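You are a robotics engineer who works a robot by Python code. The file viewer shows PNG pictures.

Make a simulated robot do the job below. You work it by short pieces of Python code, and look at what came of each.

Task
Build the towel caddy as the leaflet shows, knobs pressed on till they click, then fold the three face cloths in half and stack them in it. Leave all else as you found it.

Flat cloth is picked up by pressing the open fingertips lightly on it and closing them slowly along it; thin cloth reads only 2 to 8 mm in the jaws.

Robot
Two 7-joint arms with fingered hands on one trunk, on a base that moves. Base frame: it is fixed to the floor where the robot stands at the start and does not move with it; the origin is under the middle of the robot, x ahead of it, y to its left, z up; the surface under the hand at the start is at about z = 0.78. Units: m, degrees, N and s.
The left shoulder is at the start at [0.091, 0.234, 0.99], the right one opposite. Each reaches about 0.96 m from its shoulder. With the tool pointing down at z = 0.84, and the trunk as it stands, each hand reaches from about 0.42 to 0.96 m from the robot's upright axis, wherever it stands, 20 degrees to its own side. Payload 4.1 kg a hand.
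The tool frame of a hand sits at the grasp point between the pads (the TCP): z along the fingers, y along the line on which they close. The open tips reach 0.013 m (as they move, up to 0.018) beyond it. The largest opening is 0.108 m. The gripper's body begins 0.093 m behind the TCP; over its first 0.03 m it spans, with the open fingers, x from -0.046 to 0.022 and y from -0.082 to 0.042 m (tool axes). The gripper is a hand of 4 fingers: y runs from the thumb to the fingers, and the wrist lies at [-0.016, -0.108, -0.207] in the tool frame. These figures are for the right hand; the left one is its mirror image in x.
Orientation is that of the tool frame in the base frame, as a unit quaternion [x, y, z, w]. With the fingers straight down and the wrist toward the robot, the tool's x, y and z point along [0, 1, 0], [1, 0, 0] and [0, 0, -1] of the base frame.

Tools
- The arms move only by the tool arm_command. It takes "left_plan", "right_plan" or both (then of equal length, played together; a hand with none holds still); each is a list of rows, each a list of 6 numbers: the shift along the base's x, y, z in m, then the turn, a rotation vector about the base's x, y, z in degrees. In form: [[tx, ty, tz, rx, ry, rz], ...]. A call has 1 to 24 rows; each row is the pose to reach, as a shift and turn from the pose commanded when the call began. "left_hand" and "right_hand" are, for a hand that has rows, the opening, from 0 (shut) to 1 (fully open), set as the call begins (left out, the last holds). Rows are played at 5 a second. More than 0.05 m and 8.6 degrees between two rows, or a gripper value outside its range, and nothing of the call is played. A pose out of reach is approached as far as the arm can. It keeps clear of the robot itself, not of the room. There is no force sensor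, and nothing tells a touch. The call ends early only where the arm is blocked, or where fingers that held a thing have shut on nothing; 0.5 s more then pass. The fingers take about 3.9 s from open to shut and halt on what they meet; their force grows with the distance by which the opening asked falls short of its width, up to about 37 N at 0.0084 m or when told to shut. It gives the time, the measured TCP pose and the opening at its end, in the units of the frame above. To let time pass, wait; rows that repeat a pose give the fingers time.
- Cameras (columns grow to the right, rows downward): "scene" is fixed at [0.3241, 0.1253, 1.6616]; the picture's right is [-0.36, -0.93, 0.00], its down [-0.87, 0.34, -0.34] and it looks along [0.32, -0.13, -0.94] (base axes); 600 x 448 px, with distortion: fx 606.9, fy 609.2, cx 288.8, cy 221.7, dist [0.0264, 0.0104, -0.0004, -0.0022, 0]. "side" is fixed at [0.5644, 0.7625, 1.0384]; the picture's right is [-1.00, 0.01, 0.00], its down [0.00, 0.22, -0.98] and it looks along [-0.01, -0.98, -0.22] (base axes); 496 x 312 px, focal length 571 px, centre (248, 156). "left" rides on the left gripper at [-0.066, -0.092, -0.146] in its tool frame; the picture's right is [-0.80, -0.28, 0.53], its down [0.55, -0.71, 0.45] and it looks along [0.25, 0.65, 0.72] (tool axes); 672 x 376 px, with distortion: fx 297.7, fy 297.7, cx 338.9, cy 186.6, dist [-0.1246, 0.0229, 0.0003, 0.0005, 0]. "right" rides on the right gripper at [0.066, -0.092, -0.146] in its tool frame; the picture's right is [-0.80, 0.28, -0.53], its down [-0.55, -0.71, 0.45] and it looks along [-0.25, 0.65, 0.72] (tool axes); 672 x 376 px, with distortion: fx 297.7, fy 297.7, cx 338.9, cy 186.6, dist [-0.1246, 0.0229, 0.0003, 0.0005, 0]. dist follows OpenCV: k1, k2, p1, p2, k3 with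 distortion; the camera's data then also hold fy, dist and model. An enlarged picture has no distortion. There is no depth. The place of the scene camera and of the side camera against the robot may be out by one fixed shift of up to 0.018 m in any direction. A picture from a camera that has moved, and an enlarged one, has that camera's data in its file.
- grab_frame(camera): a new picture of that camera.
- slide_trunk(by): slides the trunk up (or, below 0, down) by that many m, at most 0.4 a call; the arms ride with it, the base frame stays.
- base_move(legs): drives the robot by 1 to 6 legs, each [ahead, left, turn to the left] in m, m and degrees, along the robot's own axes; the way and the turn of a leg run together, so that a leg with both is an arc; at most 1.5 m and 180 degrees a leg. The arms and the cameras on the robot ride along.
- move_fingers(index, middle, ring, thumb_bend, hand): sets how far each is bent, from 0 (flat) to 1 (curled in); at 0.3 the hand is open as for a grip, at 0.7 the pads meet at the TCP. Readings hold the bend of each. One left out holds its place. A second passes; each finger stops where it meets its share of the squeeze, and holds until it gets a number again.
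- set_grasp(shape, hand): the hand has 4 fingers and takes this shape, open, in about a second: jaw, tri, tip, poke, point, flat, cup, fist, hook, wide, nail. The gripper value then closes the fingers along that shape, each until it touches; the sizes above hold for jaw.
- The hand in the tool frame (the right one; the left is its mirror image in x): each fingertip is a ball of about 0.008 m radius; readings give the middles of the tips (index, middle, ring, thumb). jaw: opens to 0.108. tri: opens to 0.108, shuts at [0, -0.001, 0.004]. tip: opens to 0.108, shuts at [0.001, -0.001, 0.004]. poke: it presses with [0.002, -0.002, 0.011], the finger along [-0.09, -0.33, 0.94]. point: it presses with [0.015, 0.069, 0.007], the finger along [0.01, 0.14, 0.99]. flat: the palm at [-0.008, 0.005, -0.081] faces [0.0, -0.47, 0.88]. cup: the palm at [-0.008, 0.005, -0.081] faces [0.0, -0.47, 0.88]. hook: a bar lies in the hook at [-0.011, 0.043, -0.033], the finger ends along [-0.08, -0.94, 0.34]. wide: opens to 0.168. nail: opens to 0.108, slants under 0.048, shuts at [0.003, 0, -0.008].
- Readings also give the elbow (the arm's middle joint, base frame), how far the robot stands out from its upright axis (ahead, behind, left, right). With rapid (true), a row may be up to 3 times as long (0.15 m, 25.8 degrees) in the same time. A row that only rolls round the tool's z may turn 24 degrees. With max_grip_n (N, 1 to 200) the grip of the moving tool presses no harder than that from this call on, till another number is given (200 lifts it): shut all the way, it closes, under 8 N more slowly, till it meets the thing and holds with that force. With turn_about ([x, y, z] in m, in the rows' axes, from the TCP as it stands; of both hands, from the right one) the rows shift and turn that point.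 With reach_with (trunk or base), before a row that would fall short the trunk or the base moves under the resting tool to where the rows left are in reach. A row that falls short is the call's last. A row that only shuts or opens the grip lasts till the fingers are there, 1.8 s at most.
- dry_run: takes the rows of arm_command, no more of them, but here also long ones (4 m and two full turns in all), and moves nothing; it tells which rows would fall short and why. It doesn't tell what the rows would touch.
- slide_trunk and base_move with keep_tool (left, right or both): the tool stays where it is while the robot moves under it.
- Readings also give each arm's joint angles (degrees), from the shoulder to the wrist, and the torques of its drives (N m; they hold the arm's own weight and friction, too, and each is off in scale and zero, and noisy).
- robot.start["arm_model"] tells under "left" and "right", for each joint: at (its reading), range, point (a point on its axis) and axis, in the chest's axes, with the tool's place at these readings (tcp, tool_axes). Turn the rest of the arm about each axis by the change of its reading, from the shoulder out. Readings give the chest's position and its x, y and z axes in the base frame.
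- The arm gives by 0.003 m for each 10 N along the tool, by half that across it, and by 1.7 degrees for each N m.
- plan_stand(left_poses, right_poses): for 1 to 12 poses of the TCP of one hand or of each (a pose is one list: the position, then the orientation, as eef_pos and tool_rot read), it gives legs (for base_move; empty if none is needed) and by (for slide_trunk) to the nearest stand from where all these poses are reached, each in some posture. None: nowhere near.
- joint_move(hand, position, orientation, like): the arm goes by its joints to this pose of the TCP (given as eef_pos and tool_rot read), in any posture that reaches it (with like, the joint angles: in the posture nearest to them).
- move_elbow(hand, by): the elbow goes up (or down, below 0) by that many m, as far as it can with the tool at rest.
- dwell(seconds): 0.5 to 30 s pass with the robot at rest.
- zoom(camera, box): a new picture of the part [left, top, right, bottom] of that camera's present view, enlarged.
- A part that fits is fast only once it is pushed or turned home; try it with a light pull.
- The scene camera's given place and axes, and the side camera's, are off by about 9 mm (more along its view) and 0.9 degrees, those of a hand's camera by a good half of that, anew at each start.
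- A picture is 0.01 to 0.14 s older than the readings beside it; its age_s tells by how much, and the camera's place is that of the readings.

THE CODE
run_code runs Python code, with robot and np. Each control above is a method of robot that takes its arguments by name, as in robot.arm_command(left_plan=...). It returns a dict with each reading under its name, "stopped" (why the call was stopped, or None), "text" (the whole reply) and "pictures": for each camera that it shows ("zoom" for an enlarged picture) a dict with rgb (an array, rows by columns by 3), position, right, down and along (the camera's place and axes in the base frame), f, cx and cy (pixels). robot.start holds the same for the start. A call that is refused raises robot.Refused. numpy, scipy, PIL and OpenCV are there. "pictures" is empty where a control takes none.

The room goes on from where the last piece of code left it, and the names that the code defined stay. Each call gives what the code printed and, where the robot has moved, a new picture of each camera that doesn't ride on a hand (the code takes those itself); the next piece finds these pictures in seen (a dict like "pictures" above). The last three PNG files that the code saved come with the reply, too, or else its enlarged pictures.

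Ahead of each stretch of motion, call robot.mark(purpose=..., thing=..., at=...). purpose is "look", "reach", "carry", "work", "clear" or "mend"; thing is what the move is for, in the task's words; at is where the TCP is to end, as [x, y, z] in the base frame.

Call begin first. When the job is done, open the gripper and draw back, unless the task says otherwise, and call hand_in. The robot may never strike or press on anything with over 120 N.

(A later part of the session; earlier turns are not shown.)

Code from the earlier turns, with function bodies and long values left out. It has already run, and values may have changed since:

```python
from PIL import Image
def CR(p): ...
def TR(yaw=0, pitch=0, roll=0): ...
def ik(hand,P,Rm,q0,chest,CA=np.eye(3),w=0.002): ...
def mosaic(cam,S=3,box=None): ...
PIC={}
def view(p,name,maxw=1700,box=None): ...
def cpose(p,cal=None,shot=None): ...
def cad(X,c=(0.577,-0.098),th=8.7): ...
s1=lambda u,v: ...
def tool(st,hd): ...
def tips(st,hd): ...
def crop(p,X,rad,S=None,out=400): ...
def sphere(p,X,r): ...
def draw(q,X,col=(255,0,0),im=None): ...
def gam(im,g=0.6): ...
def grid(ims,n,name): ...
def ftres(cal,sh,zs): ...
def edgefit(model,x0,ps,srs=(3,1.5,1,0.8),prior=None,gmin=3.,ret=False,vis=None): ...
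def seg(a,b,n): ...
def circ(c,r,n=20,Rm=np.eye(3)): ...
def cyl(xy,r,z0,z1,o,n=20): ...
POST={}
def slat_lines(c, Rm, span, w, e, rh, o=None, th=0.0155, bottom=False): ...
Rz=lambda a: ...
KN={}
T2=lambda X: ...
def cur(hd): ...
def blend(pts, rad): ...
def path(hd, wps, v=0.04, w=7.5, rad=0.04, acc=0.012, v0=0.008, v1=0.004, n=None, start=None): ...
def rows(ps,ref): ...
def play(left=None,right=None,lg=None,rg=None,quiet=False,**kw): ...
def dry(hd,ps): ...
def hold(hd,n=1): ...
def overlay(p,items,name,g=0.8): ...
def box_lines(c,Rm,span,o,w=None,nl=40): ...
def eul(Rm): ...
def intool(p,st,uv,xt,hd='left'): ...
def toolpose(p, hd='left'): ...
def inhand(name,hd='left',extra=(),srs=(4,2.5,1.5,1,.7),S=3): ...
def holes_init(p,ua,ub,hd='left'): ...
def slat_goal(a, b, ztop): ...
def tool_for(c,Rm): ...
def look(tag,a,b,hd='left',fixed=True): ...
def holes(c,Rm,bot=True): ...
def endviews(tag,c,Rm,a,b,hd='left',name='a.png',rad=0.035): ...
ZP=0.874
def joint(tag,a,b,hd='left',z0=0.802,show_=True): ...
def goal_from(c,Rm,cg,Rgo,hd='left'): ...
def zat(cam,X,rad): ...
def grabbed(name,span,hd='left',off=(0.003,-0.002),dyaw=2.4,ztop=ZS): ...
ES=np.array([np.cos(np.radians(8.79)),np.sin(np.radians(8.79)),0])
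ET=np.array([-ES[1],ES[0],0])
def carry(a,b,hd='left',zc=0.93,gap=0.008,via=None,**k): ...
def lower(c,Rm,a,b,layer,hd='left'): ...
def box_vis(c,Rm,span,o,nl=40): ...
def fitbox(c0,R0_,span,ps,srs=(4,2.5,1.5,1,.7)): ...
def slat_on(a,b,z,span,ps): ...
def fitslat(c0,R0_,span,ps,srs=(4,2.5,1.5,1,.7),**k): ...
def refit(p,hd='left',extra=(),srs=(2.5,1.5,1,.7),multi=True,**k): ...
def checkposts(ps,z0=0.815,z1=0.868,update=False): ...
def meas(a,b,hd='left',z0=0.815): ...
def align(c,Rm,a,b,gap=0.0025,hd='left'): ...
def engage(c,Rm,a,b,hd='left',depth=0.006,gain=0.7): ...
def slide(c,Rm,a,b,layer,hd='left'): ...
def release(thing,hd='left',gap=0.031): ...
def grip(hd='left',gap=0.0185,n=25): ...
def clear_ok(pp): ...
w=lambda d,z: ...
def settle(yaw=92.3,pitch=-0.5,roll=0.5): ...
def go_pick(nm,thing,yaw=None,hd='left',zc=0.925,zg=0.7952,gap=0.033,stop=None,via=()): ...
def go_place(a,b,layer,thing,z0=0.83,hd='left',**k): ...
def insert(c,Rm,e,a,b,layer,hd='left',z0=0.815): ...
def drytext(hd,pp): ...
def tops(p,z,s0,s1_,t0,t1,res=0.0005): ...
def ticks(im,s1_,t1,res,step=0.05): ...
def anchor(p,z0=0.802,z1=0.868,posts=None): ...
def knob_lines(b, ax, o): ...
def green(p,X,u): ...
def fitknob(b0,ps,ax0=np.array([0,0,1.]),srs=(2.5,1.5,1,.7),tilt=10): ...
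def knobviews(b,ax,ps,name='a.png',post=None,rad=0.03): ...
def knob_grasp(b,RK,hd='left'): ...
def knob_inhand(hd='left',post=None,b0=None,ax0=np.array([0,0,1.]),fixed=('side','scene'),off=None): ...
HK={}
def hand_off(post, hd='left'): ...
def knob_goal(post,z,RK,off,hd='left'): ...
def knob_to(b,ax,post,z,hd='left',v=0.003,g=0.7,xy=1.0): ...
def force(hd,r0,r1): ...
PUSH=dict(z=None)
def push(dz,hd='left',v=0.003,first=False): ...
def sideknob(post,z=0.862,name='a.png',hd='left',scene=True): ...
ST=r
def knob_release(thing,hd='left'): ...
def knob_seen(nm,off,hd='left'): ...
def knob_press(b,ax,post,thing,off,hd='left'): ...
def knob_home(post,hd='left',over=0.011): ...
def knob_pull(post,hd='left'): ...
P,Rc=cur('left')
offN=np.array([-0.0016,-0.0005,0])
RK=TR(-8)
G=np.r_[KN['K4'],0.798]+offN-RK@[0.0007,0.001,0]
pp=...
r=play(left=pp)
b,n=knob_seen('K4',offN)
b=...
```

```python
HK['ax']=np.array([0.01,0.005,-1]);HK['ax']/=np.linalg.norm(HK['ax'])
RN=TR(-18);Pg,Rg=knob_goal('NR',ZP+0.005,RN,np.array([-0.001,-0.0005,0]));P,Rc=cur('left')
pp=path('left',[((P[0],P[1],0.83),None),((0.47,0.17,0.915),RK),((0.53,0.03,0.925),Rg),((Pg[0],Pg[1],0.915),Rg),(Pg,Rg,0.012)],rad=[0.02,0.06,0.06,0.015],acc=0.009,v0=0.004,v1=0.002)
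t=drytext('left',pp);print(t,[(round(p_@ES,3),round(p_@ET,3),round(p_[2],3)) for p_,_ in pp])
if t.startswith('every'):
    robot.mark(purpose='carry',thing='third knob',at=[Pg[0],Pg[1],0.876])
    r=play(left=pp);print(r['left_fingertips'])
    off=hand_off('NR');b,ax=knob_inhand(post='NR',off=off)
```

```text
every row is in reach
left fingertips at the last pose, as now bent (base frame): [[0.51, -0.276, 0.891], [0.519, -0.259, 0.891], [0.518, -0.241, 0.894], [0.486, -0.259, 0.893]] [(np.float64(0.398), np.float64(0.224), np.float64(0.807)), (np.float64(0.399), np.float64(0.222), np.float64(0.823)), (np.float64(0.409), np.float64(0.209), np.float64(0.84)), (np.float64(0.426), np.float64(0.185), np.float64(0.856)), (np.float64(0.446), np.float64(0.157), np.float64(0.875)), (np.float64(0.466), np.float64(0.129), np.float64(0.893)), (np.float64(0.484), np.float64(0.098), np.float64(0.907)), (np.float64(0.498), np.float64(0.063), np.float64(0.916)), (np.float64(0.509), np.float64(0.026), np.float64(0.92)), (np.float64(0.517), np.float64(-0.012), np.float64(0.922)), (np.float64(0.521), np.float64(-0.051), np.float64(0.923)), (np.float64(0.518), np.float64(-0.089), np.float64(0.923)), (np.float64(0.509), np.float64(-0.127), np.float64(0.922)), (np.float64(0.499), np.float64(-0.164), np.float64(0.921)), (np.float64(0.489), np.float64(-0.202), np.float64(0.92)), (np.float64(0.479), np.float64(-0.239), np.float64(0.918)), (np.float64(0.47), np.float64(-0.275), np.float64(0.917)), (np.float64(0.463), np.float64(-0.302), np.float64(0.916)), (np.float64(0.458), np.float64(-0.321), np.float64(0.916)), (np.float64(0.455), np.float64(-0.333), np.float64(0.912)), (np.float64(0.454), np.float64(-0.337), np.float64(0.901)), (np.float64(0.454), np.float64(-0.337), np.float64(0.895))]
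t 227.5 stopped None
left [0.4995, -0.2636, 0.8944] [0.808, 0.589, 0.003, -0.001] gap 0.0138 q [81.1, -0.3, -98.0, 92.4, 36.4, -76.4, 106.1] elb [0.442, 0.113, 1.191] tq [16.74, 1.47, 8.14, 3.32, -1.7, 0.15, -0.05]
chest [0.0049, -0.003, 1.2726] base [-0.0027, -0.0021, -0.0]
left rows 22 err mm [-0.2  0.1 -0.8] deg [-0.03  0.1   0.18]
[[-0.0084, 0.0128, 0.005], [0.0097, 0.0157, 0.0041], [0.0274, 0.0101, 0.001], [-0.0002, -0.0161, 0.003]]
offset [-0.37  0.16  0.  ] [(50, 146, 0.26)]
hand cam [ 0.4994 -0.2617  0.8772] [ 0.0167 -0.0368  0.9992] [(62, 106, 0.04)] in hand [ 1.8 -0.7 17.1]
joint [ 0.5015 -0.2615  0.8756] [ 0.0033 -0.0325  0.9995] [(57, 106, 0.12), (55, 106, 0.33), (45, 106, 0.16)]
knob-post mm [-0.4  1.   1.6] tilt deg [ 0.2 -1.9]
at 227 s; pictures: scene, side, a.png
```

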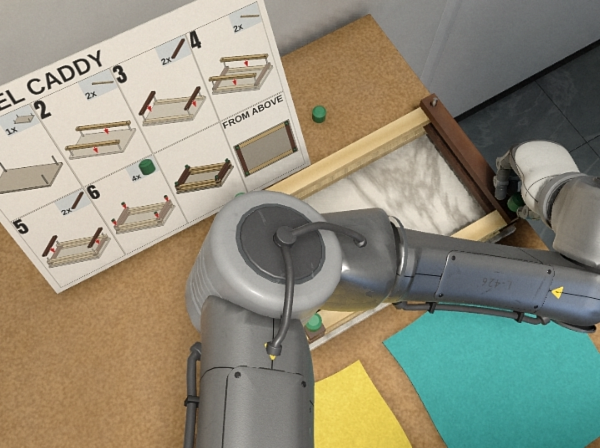

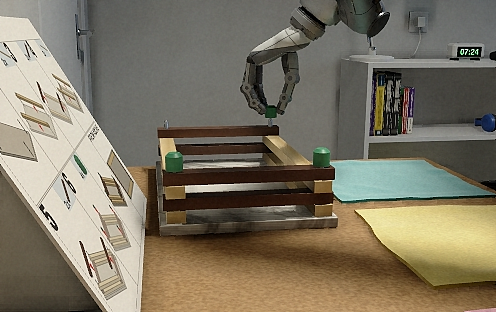

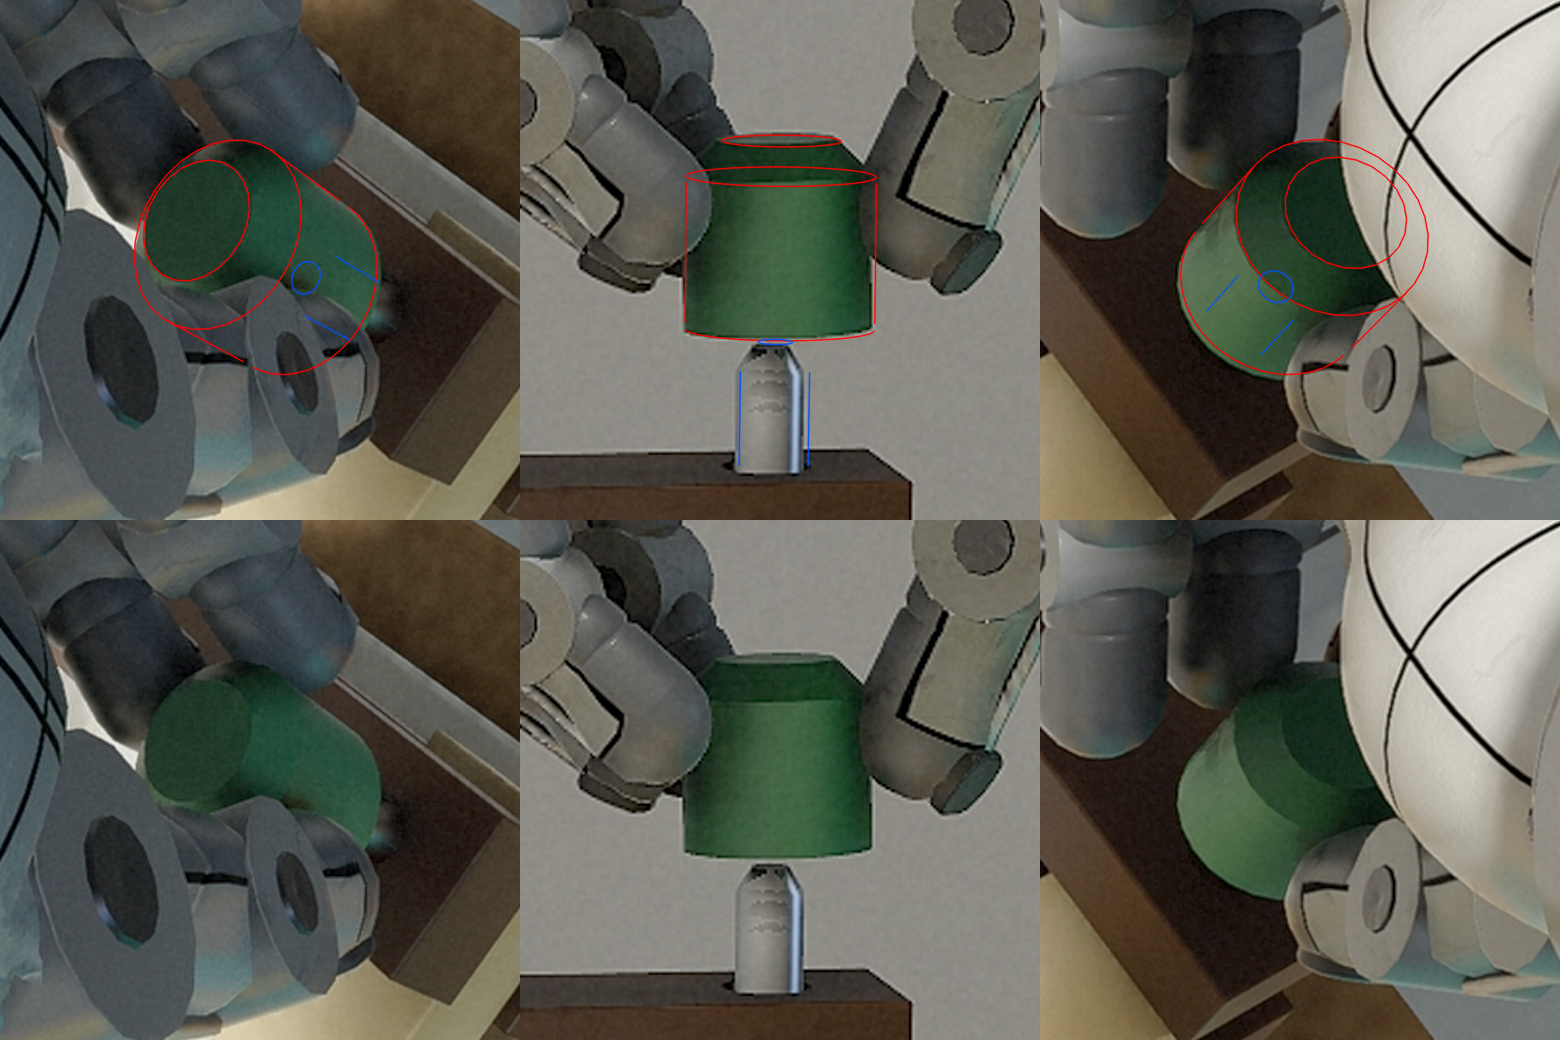

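```python
P,_=cur('left');robot.mark(purpose='work',thing='third knob, pressed on till it clicks',at=[P[0],P[1],0.876])
knob_to(b+[-0.0003,0.0002,0],ax,'NR',ZP-0.008,v=0.004)
b=knob_home('NR')
if abs(b[2]-0.8618)<0.0008: b=knob_pull('NR')
```

```text
t 228.8 stopped None
left [0.4999, -0.264, 0.8851] [0.808, 0.589, -0.001, 0.005] gap 0.0146 q [79.8, -0.3, -98.6, 91.8, 34.7, -75.3, 106.8] elb [0.441, 0.116, 1.183] tq [16.65, 0.42, 8.12, 3.15, -1.61, 0.16, -0.08]
chest [0.0049, -0.003, 1.2726] base [-0.0027, -0.0021, -0.0]
left rows 4 err mm [-0.3  0.4  0.3] deg [ 0.48  0.1  -0.  ]
NR underside z 0.8663 over slat mm 7.0 tilt 2.2 [(71, 106, 0.12)]
stopped None cmd z 0.8698 z 0.8771 give mm 7.3 F [-6.5  1.  15.3] gap 0.0119 [[-0.0105, 0.0104, 0.0032], [0.0112, 0.0173, 0.0028], [0.0274, 0.0101, 0.001], [-0.0017, -0.0119, 0.0019]]
NR underside z 0.8611 over slat mm 1.9 tilt 3.0 [(57, 106, 0.11)]
stopped None cmd z 0.8813 z 0.8794 give mm -1.9 F [-4.8 -1.7 -3.7] gap 0.011 [[-0.0107, 0.0092, 0.003], [0.0108, 0.0175, 0.0041], [0.0274, 0.0101, 0.001], [-0.001, -0.011, 0.0021]]
NR underside z 0.8611 over slat mm 1.9 tilt 2.8 [(61, 106, 0.11)]
at 232 s; pictures: scene, side, a.png
```

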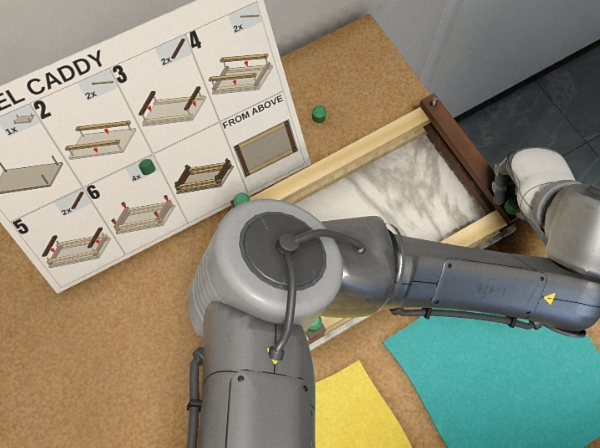

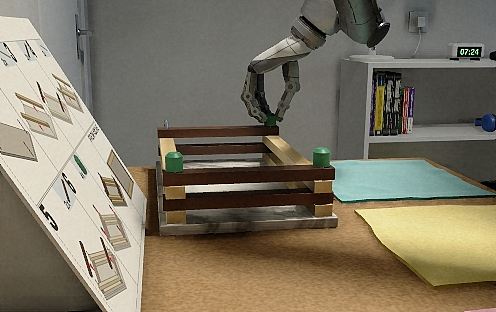

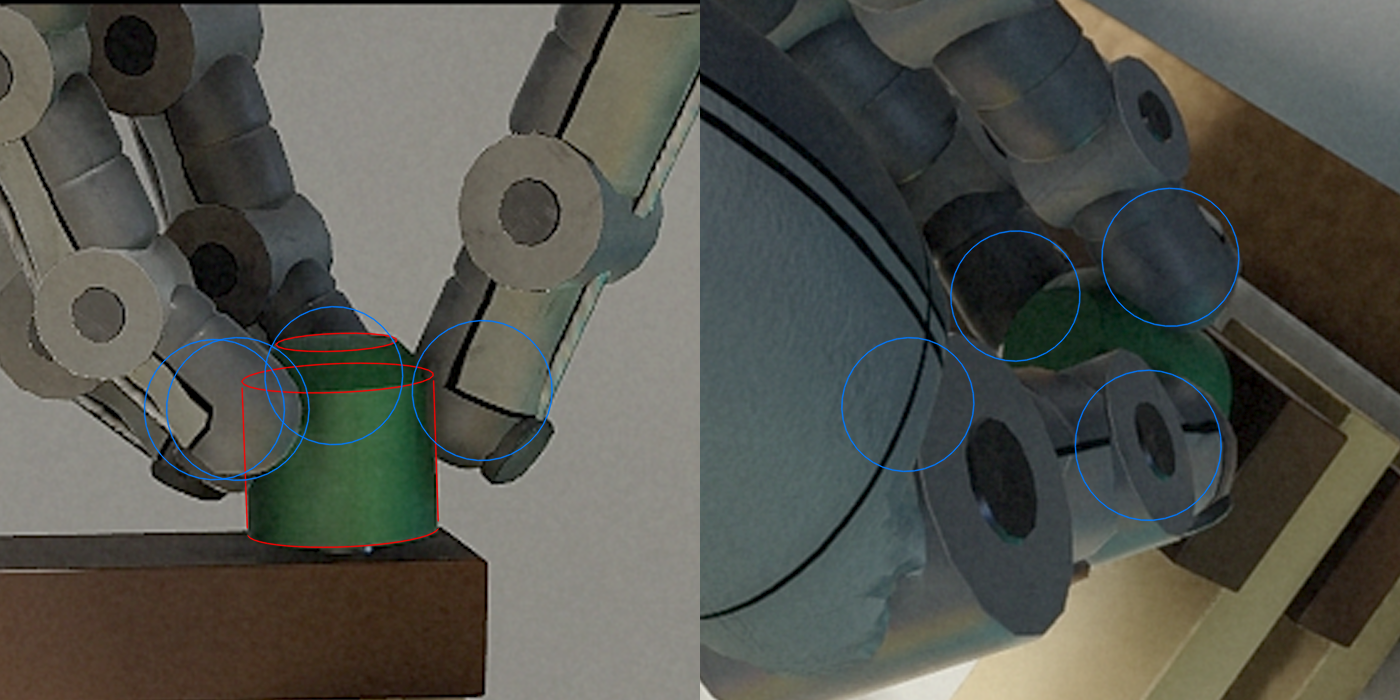

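```python
print(cur('left'),cur('right'))
```

```text
(array([ 0.4974, -0.2662,  0.8794]), array([[ 0.3113,  0.9503,  0.0022],
       [ 0.9502, -0.3113, -0.0132],
       [-0.0119,  0.0062, -0.9999]])) (array([ 0.4986, -0.2607,  1.2919]), array([[-0.0028,  1.    , -0.0042],
       [ 1.    ,  0.0028,  0.0014],
       [ 0.0014, -0.0042, -1.    ]]))
at 232 s; pictures: none, as the robot has not moved
```

```python
knob_release('third knob')
b=sideknob('NR')
print(ST['left_joint angles'],ST['right_joint angles'],ST['chest position'])
print({k:[ (j['range']) for j in v['joints']] if 'joints' in v else list(v.keys()) for k,v in robot.start['arm_model'].items()})
```

```text
gap 0.033 [0.5, -0.2643, 0.8794]
NR underside z 0.8611 over slat mm 1.9 tilt 0.0 [(93, 106, 0.1)]
[79.7, -0.5, -99.4, 91.2, 34.4, -74.4, 107.1] [73.4, 78.0, -27.8, 118.1, -96.2, 100.9, -126.1] [0.0048, -0.003, 1.2731]
{'left': ['at', 'range', 'point', 'axis', 'slides', 'tcp', 'tool_axes'], 'right': ['at', 'range', 'point', 'axis', 'slides', 'tcp', 'tool_axes']}
at 234 s; pictures: scene, side, a.png
```

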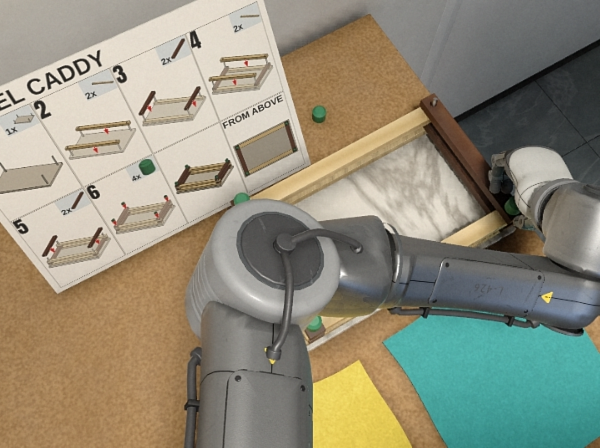

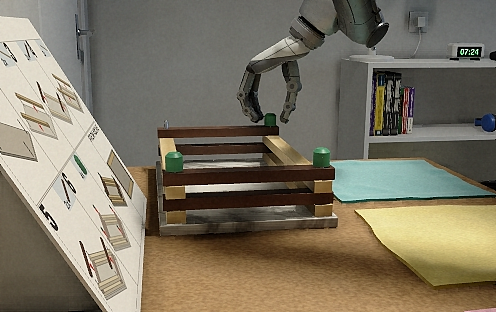

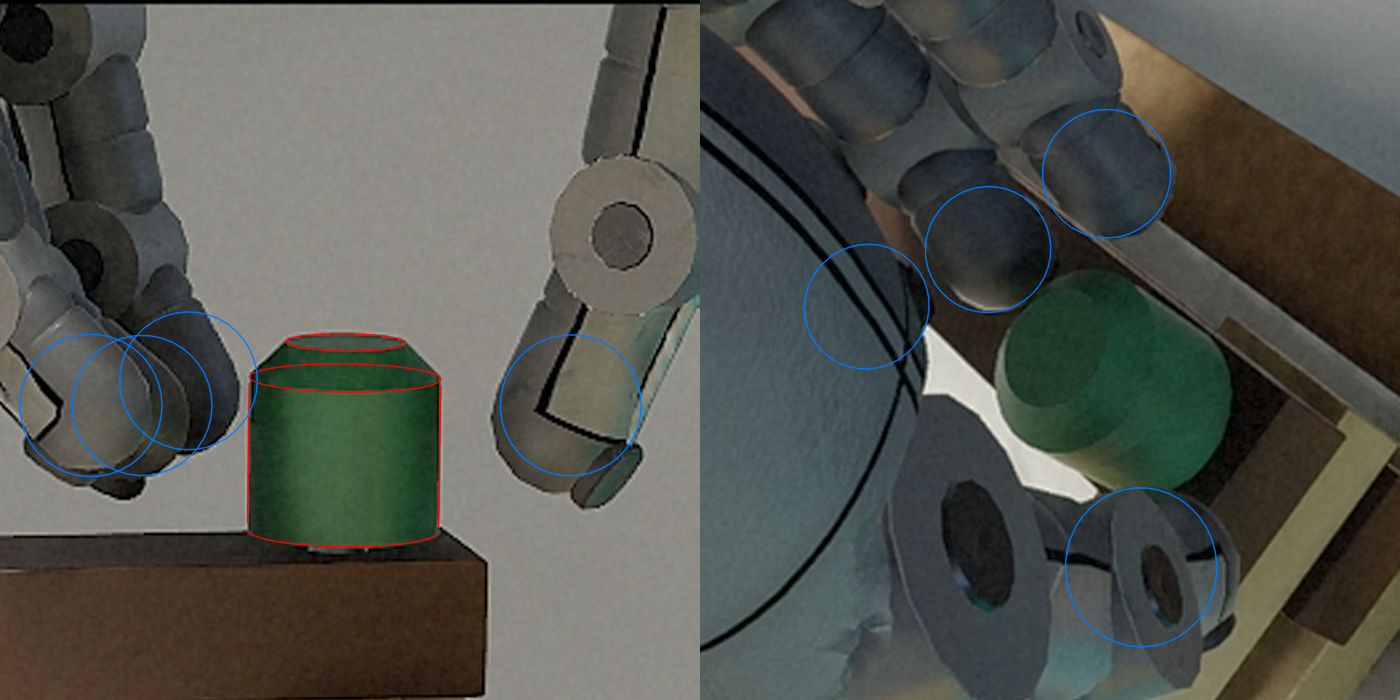

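```python
print(robot.start['arm_model']['left']['range'],robot.start['arm_model']['right']['range'])
P,Rc=cur('left')
ppl=path('left',[(P+[0,0,0.06],Rc,0.02),((0.53,-0.1,1.0),TR(-8)),((0.52,0.26,1.03),TR(8.8))],rad=0.05)
print(len(ppl),drytext('left',ppl))
ch=np.array(ST['chest position'])
for yaw in (-15,0,8.8,25,40):
    RK=TR(yaw)
    ppr=path('right',[((0.68,-0.18,1.03),TR(yaw*0.7)),(np.r_[KN['K3'],0.92],RK),(np.r_[KN['K3'],0.825],RK,0.02),(np.r_[KN['K3'],0.798],RK,0.02),(np.r_[KN['K3'],0.92],RK),(np.r_[POST['FR'],0.92],RK),(np.r_[POST['FR'],0.87],RK)],rad=0.02)
    print(yaw,drytext('right',ppr))
    q=np.array(ST['right_joint angles'])
    for Pp,Rr in ppr: 
        o=ik('right',Pp,Rr,q,ch); q=o[0] if isinstance(o,tuple) else o
    print(o)
```

```text
[[-66.0, 170.0], [-23.0, 147.0], [-147.0, 147.0], [2.0, 144.0], [-164.0, 164.0], [-115.0, 115.0], [-172.0, 172.0]] [[-66.0, 170.0], [-23.0, 147.0], [-147.0, 147.0], [2.0, 144.0], [-164.0, 164.0], [-115.0, 115.0], [-172.0, 172.0]]
19 every row is in reach
left fingertips at the last pose, as now bent (base frame): [[0.545, 0.255, 1.026], [0.542, 0.274, 1.026], [0.54, 0.29, 1.029], [0.495, 0.258, 1.027]]
-15 every row is in reach
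right fingertips at the last pose, as now bent (base frame): [[0.749, -0.239, 0.867], [0.745, -0.258, 0.867], [0.74, -0.275, 0.871], [0.627, -0.223, 0.869]]
(array([  75.7553,   51.233 ,  -94.8733,   86.0499, -132.0584,   53.8176,  -92.1735]), np.float64(3.1568415498656103e-06), array([[ 0.071 , -0.1678,  1.2738],
       [ 0.092 , -0.2365,  1.2896],
       [ 0.1842, -0.3048,  1.2867],
       [ 0.4159, -0.4415,  1.2656],
       [ 0.501 , -0.39  ,  1.2179],
       [ 0.5805, -0.2213,  1.0769],
       [ 0.6125, -0.2299,  1.033 ]]))
0 every row is in reach
right fingertips at the last pose, as now bent (base frame): [[0.749, -0.223, 0.867], [0.75, -0.242, 0.867], [0.75, -0.26, 0.871], [0.627, -0.239, 0.869]]
(array([  72.7812,   54.4827,  -91.9684,   85.6303, -129.5058,   43.4045, -110.1363]), np.float64(2.712677200141136e-06), array([[ 0.071 , -0.1678,  1.2738],
       [ 0.0917, -0.2368,  1.2886],
       [ 0.179 , -0.3113,  1.2838],
       [ 0.4006, -0.4631,  1.2586],
       [ 0.4894, -0.4171,  1.2121],
       [ 0.581 , -0.2499,  1.0769],
       [ 0.6142, -0.2499,  1.033 ]]))
8.8 every row is in reach
right fingertips at the last pose, as now bent (base frame): [[0.747, -0.214, 0.867], [0.751, -0.233, 0.867], [0.753, -0.25, 0.871], [0.629, -0.248, 0.869]]
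(array([  73.517 ,   55.5753,  -94.4891,   83.9114, -123.8377,   35.3239, -121.6922]), np.float64(1.3751572547860514e-06), array([[ 0.071 , -0.1678,  1.2738],
       [ 0.0917, -0.2368,  1.2889],
       [ 0.1781, -0.3124,  1.286 ],
       [ 0.3976, -0.4678,  1.2644],
       [ 0.488 , -0.4276,  1.2156],
       [ 0.5848, -0.2662,  1.0769],
       [ 0.6175, -0.2612,  1.033 ]]))
25 every row is in reach
right fingertips at the last pose, as now bent (base frame): [[0.739, -0.198, 0.867], [0.748, -0.215, 0.867], [0.756, -0.231, 0.871], [0.636, -0.264, 0.869]]
(array([  74.5127,   56.5413, -100.936 ,   78.4492,  -99.0149,   21.0493, -157.106 ]), np.float64(1.9858303424798906e-05), array([[ 0.071 , -0.1678,  1.2738],
       [ 0.0918, -0.2366,  1.2892],
       [ 0.1775, -0.3132,  1.2885],
       [ 0.3945, -0.4723,  1.2692],
       [ 0.487 , -0.4467,  1.2149],
       [ 0.598 , -0.294 ,  1.0769],
       [ 0.628 , -0.2801,  1.033 ]]))
40 right hand would fall short: row 9, 10, 11, 12, 13, 14, 15, 16, 17, 18, 19, 20, 21, 22 (row 9: joint 7 at its end (1 is at the shoulder); short by 0.006 m and 1.0 degrees; another posture of the arm reaches the last pose; with reach_with the robot looks for a place from which the rows are in reach)
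right fingertips at the last pose, as now bent (base frame): [[0.729, -0.186, 0.867], [0.742, -0.2, 0.867], [0.753, -0.214, 0.871], [0.646, -0.277, 0.869]]
(array([  79.0903,   56.1002, -110.3843,   80.5809,  -90.1377,   12.9536, -172.    ]), np.float64(0.015778643667636472), array([[ 0.071 , -0.1678,  1.2738],
       [ 0.0922, -0.2361,  1.2908],
       [ 0.18  , -0.31  ,  1.2964],
       [ 0.4009, -0.4648,  1.289 ],
       [ 0.4889, -0.4403,  1.2272],
       [ 0.5872, -0.2921,  1.0755],
       [ 0.6164, -0.2745,  1.0323]]))
at 234 s; pictures: scene, side
```

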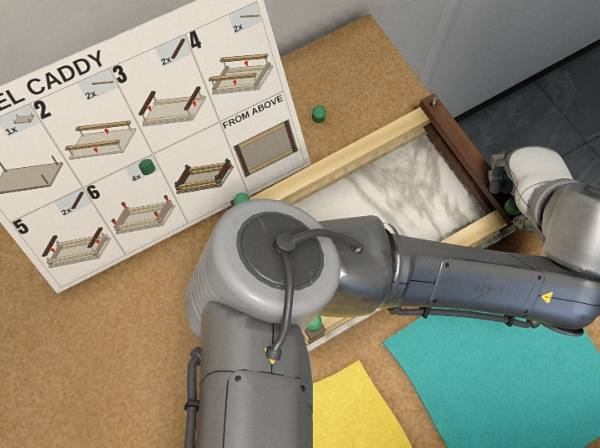

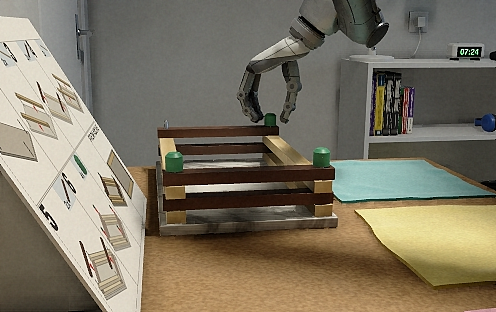

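```python
RK=TR(0)
robot.mark(purpose='clear',thing='third knob',at=[0.52,0.26,1.03])
play(left=ppl)
robot.mark(purpose='reach',thing='fourth knob',at=[*KN['K3'],0.798])
ppr=path('right',[((0.70,-0.15,1.06),RK),(np.r_[KN['K3']+[-0.001,-0.0005],0.93],RK),(np.r_[KN['K3']+[-0.001,-0.0005],0.83],RK,0.025)],rad=0.06)
play(right=ppr,rg=0.032/0.108)
HK_left=dict(HK)
b,n=knob_seen('K3',np.zeros(3),'right')
ph=zat('right',b+[0,0,.02],0.06)
q=crop(ph,b+[0,0,0.02],0.06,out=700);q['rgb']=gam(q['rgb'],.7)
for l in knob_lines(b,np.array([0,0,1.]),cpose(q)[1]): draw(q,l)
for t in tips(ST,'right'): draw(q,sphere(q,t,0.008),(0,120,255))
Image.fromarray(q['rgb']).save('a.png')
Image.fromarray(robot.grab_frame(camera='right')['pictures']['right']['rgb']).save('b.png')
```

```text
t 238.0 stopped None
left [0.5198, 0.2617, 1.0298] [0.651, 0.759, -0.002, 0.003] gap 0.0325 q [93.6, 79.9, -118.7, 144.2, 30.0, -64.8, 112.9] elb [0.292, 0.546, 1.39] tq [13.43, 0.99, 6.85, 2.67, -1.29, 0.05, -0.04]
chest [0.0042, -0.0001, 1.2732] base [-0.0027, -0.0021, -0.0]
left rows 19 err mm [-0.2  1.7 -0.2] deg [-0.4  -0.11 -0.04]
t 242.9 stopped None
right [0.7692, -0.088, 0.8312] [0.706, 0.708, -0.001, -0.001] gap 0.0332 q [58.0, 27.2, -55.6, 60.3, -144.0, 56.8, -132.5] elb [0.422, -0.331, 1.116] tq [25.38, 6.87, 7.9, 3.94, 0.44, -0.46, 0.14]
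chest [0.0055, 0.0011, 1.2726] base [-0.0027, -0.0021, -0.0]
right rows 19 err mm [-1.5  0.7  1.2] deg [0.   0.16 0.16]
knob seen [ 0.7708 -0.0873  0.781 ] offset mm [-0.9  0.9] [(58, 106, 0.06)]
at 243 s; pictures: scene, side, a.png, b.png
```

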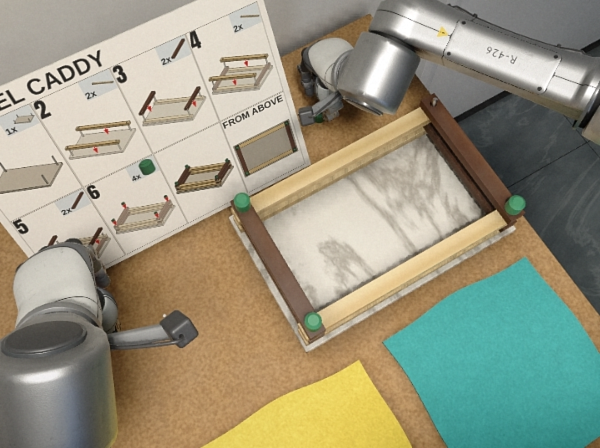

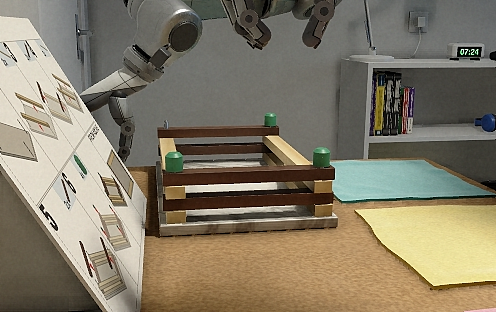

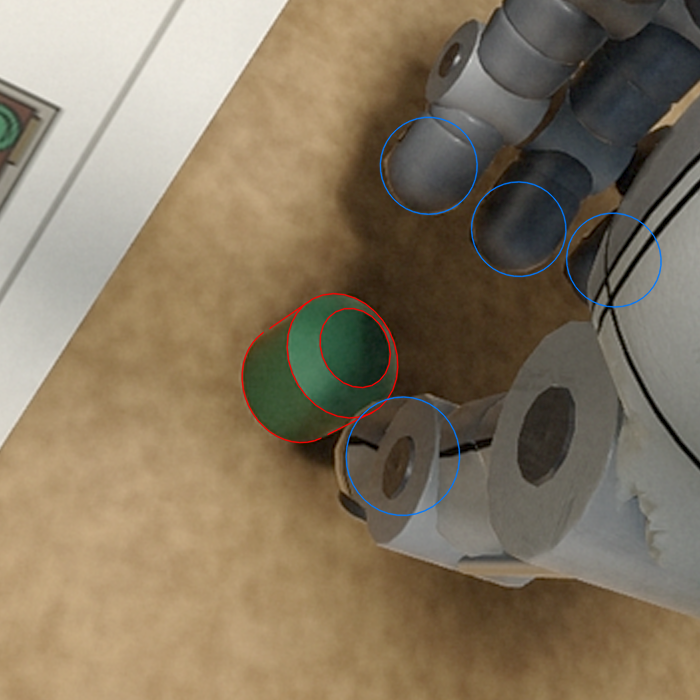

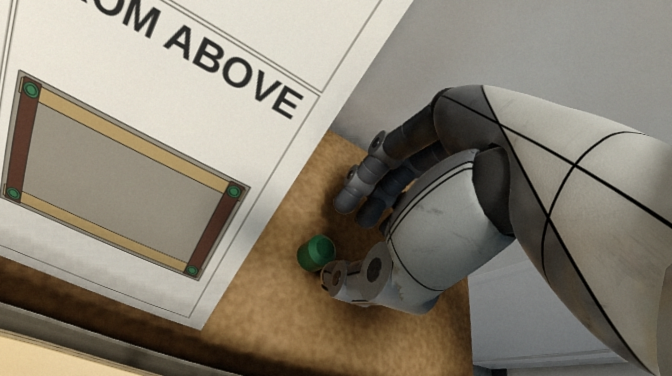

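```python
off=np.r_[b[:2]-KN['K3'],0]
knob_grasp(b,RK,'right')
b,ax=knob_inhand('right',b0=b,off=off,fixed=('scene',))
```

```text
t 244.1 stopped None
right [0.7699, -0.0867, 0.7977] [0.71, 0.705, -0.001, 0.002] gap 0.0332 q [56.9, 24.7, -56.7, 55.6, -146.0, 53.0, -131.8] elb [0.419, -0.317, 1.104] tq [25.92, 6.04, 7.24, 4.46, 0.43, -0.5, 0.19]
chest [0.0056, 0.0012, 1.2726] base [-0.0027, -0.0021, -0.0]
right rows 4 err mm [ 0.1 -0.1 -0.3] deg [-0.24 -0.08 -0.4 ]
gap 0.0167 [[0.0094, 0.0147, 0.0037], [-0.0088, 0.015, 0.004], [-0.0269, 0.0102, 0.0001], [0.0, -0.0153, 0.0013]] None
hand cam [ 0.7709 -0.0865  0.781 ] [ 0.0283 -0.01    0.9996] [(36, 106, 0.08)] in hand [ 0.3  0.6 17.2]
joint [ 0.7717 -0.0874  0.7809] [ 0.0348 -0.0089  0.9994] [(37, 106, 0.05), (13, 106, 0.07)]
at 246 s; pictures: scene, side, a.png
```

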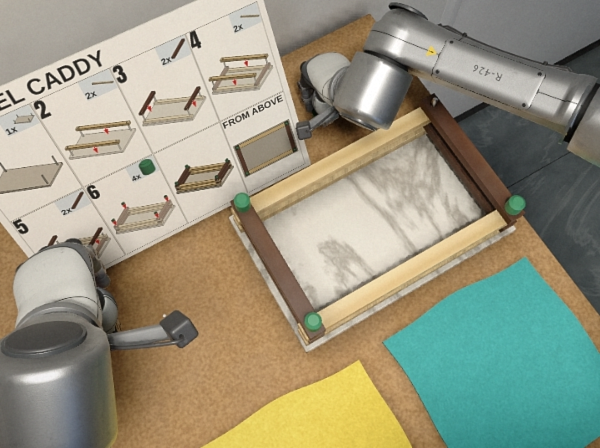

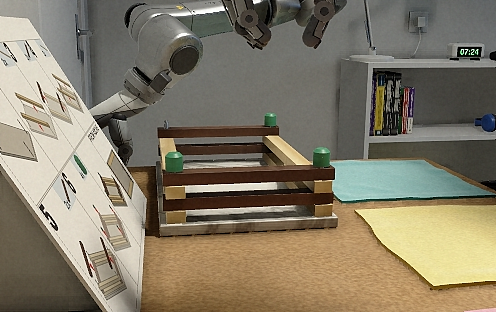

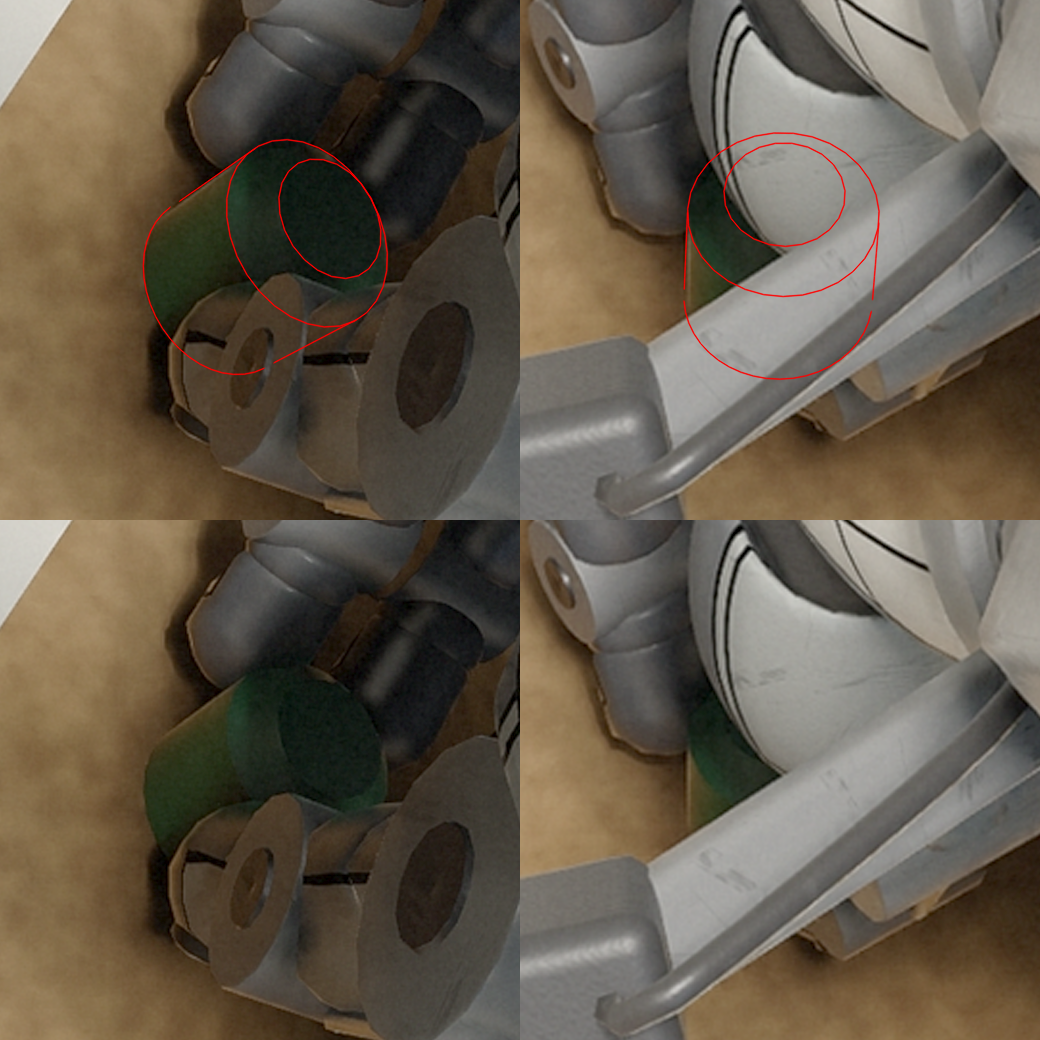

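```python
Pg,Rg=knob_goal('FR',ZP+0.005,RK,off,'right')
print(Pg)
P,Rc=cur('right')
robot.mark(purpose='carry',thing='fourth knob',at=list(map(float,Pg-[0,0,0.017])))
pp=path('right',[(np.r_[P[:2]+[0,-0.005],0.925],Rc,0.025),(np.r_[Pg[:2],0.93],Rg),(Pg,Rg,0.012)],rad=0.025,v0=0.004,v1=0.002)
play(right=pp)
off=hand_off('FR','right')
b,ax=knob_inhand('right',post='FR',off=off)
```

```text
[ 0.6874 -0.233   0.8962]
t 248.9 stopped None
right [0.6871, -0.2334, 0.8957] [0.706, 0.708, 0.006, 0.008] gap 0.0151 q [49.6, 53.2, -52.5, 91.0, -137.6, 61.3, -130.0] elb [0.346, -0.491, 1.154] tq [20.85, 10.62, 9.9, 3.15, 0.39, -0.58, 0.14]
chest [0.0051, 0.0002, 1.2731] base [-0.0027, -0.0021, -0.0]
right rows 14 err mm [-0.3 -0.4 -0.5] deg [0.36 0.13 0.17]
offset [ 1.68  0.34 -0.01] [(59, 146, 0.13)]
hand cam [ 0.6868 -0.234   0.8775] [-0.0028 -0.002   1.    ] [(50, 106, 0.06)] in hand [-0.4 -0.6 18.2]
joint [ 0.6853 -0.2347  0.877 ] [0.0148 0.0002 0.9999] [(53, 106, 0.07), (42, 106, 0.21), (31, 106, 0.27)]
knob-post mm [-4. -1.  3.] tilt deg [0.8 0. ]
at 249 s; pictures: scene, side, a.png
```

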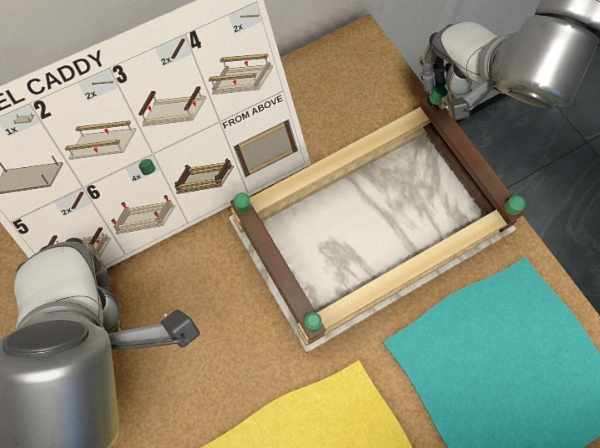

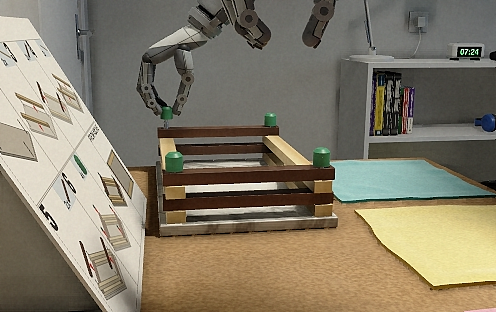

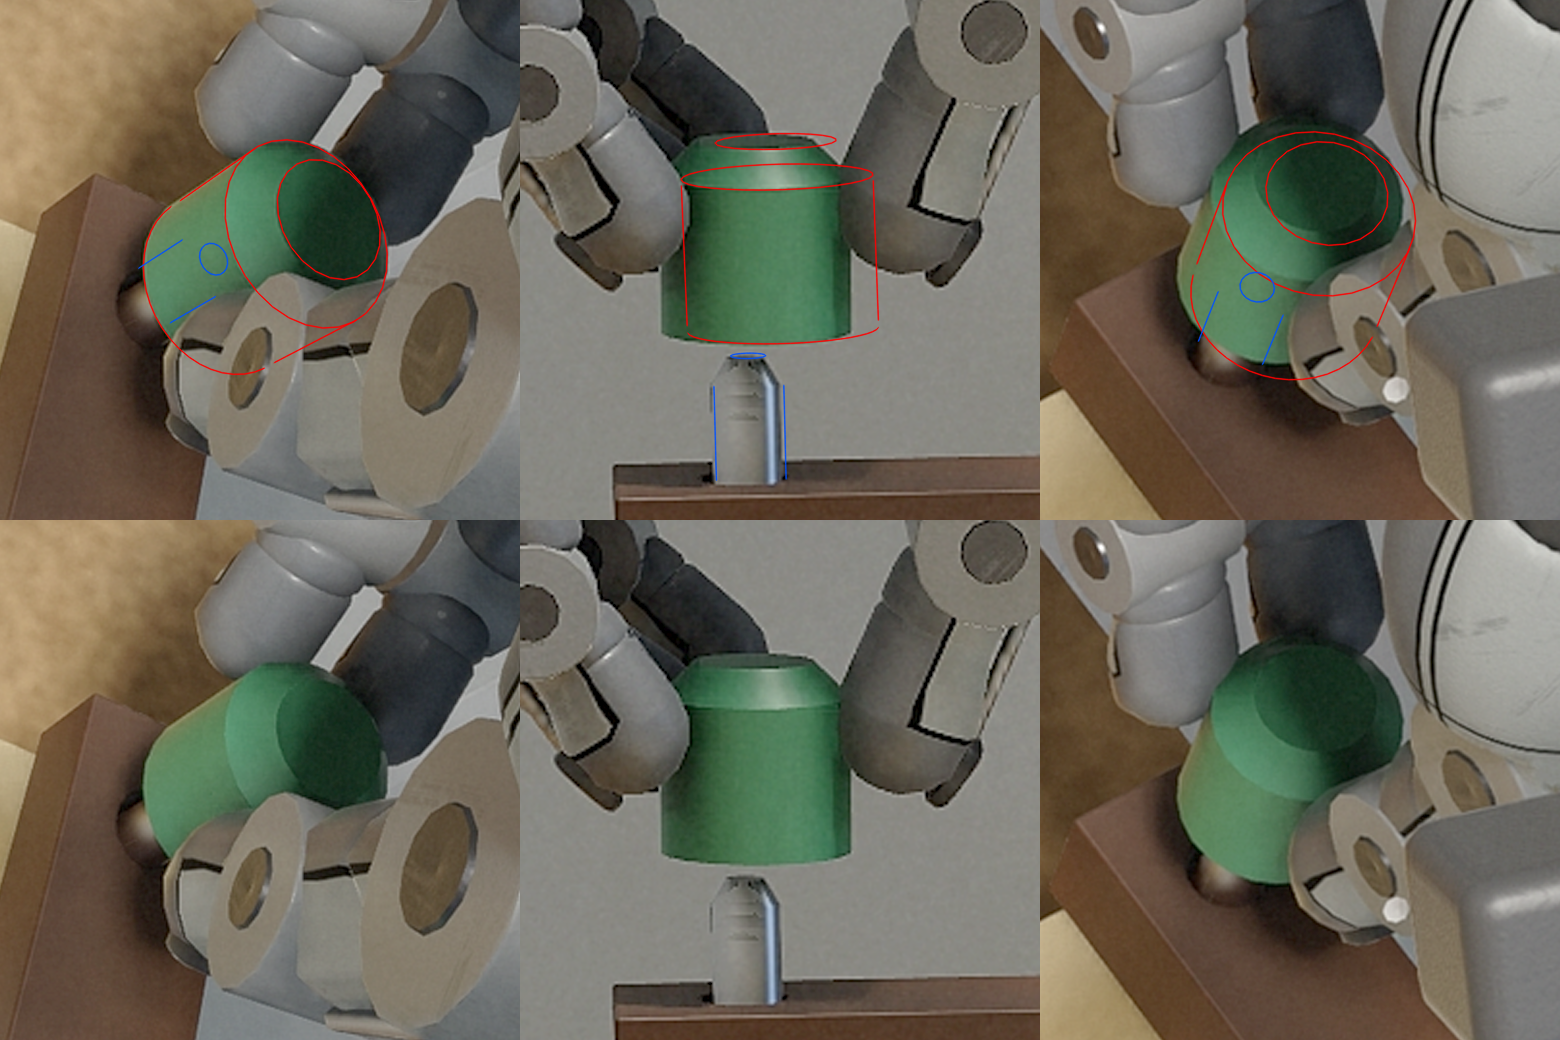

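```python
bh=np.array([0.6868,-0.234,0.8775])
ps=[zat(c_,bh+[0,0,.004],0.04) for c_ in('side','scene')]
b,ax,info=fitknob(bh+[0.001,0.001,0],ps,np.array([0,0,1.]));print(b,ax,info)
print('vs post',(b-np.r_[POST['FR'],ZP])*1000,'offset hand cam',(bh-b)*1000)
x,info=edgefit(lambda x,o:cyl(POST['FR']+[x[0],0],0.004,0.862,0.870,o,14),np.zeros(1),ps[:1],srs=(2,1,.7),gmin=1);print('post in side',x*1000,info)
ph=zat('right',b+[0,0,.004],0.05);ph['shot']=np.r_[0,0,0,-CR(ph)@(bh-b)]
knobviews(b,ax,[ph]+ps,post='FR')
```

```text
[ 0.6883 -0.2342  0.877 ] [-0.0192 -0.0055  0.9998] [(73, 106, 0.12), (65, 106, 0.08)]
vs post [-1.0091 -0.551   2.9634] offset hand cam [-1.4635  0.2441  0.5366]
post in side [1.2385] [(16, 28, 0.02)]
at 249 s; pictures: a.png
```

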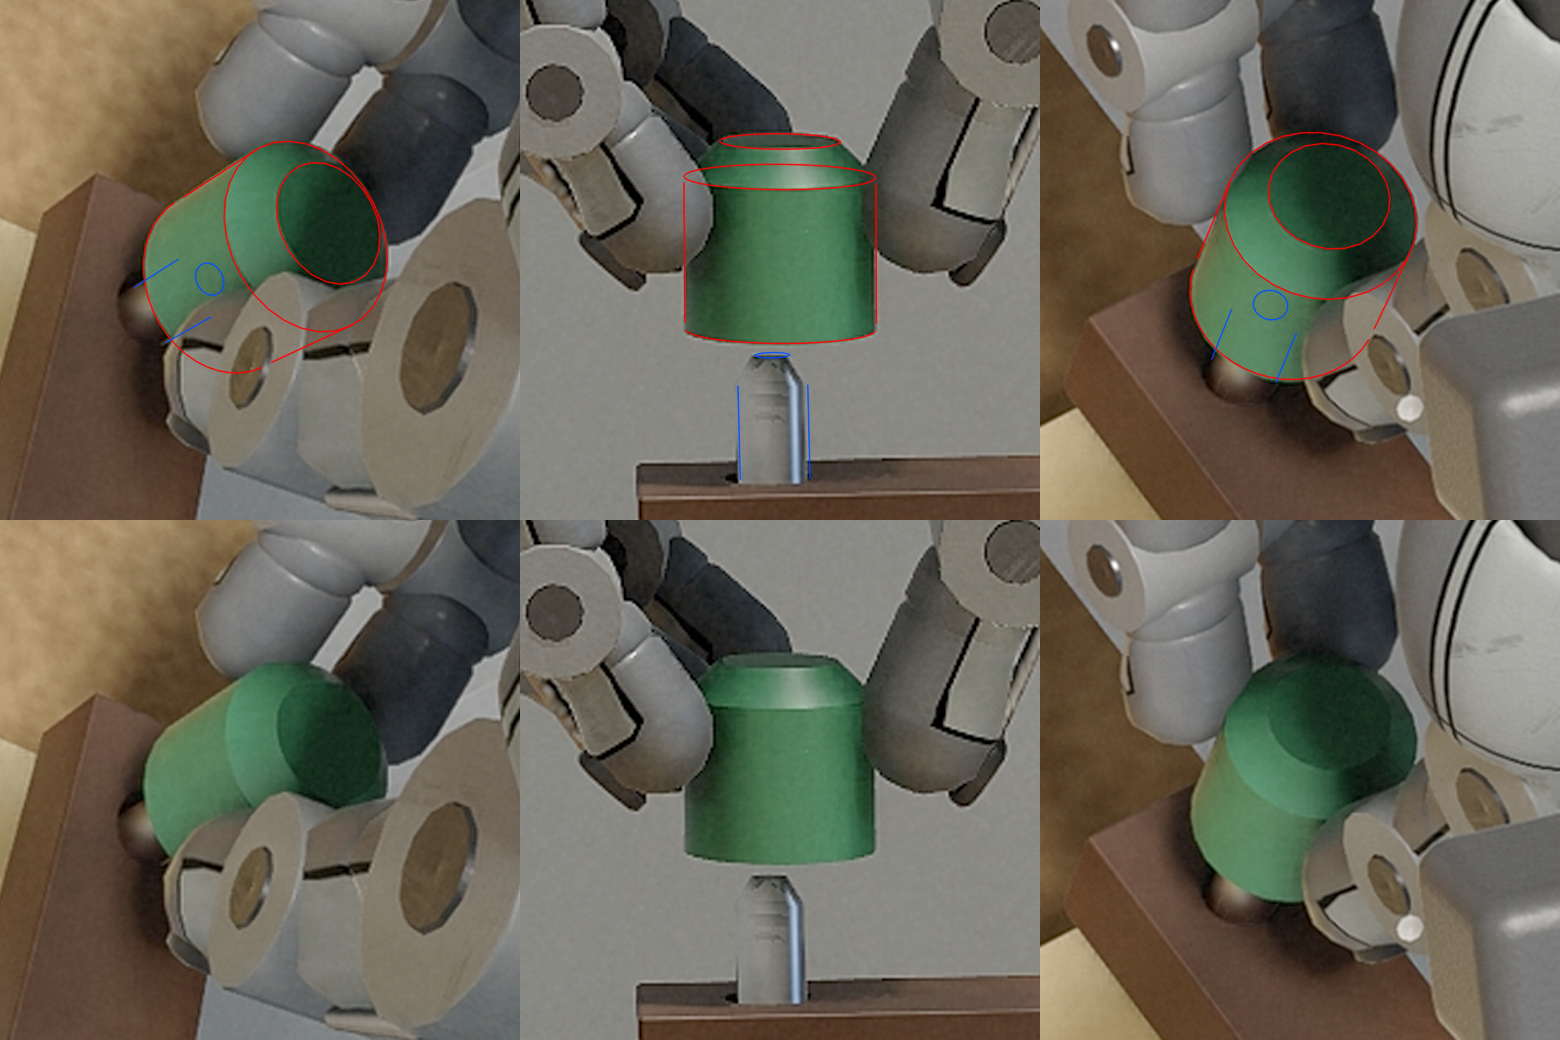

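```python
robot.mark(purpose='work',thing='fourth knob',at=[0.688,-0.233,0.879])
knob_to(b-[0.0002,0,0],np.array([-0.008,-0.003,1.]),'FR',ZP-0.008,'right',v=0.004)
b=knob_home('FR','right')
```

```text
t 250.2 stopped None
right [0.6888, -0.2329, 0.8848] [0.706, 0.708, 0.005, 0.009] gap 0.0133 q [49.2, 52.5, -52.9, 89.9, -138.4, 60.3, -130.0] elb [0.346, -0.488, 1.149] tq [20.92, 10.16, 9.62, 3.02, 0.31, -0.44, 0.17]
chest [0.0051, 0.0003, 1.2731] base [-0.0027, -0.0021, -0.0]
right rows 4 err mm [ 0.4 -0.1  0.1] deg [-0.04 -0.32 -0.  ]
FR underside z 0.8663 over slat mm 7.0 tilt 0.3 [(76, 106, 0.11)]
stopped None cmd z 0.8695 z 0.8786 give mm 9.1 F [-5.6  0.1 18.2] gap 0.0127 [[0.0075, 0.0129, 0.0046], [-0.012, 0.0135, 0.0037], [-0.0273, 0.0093, 0.0009], [-0.0007, -0.0138, 0.0015]]
FR underside z 0.8621 over slat mm 2.9 tilt 1.9 [(62, 106, 0.13)]
at 252 s; pictures: scene, side, a.png
```

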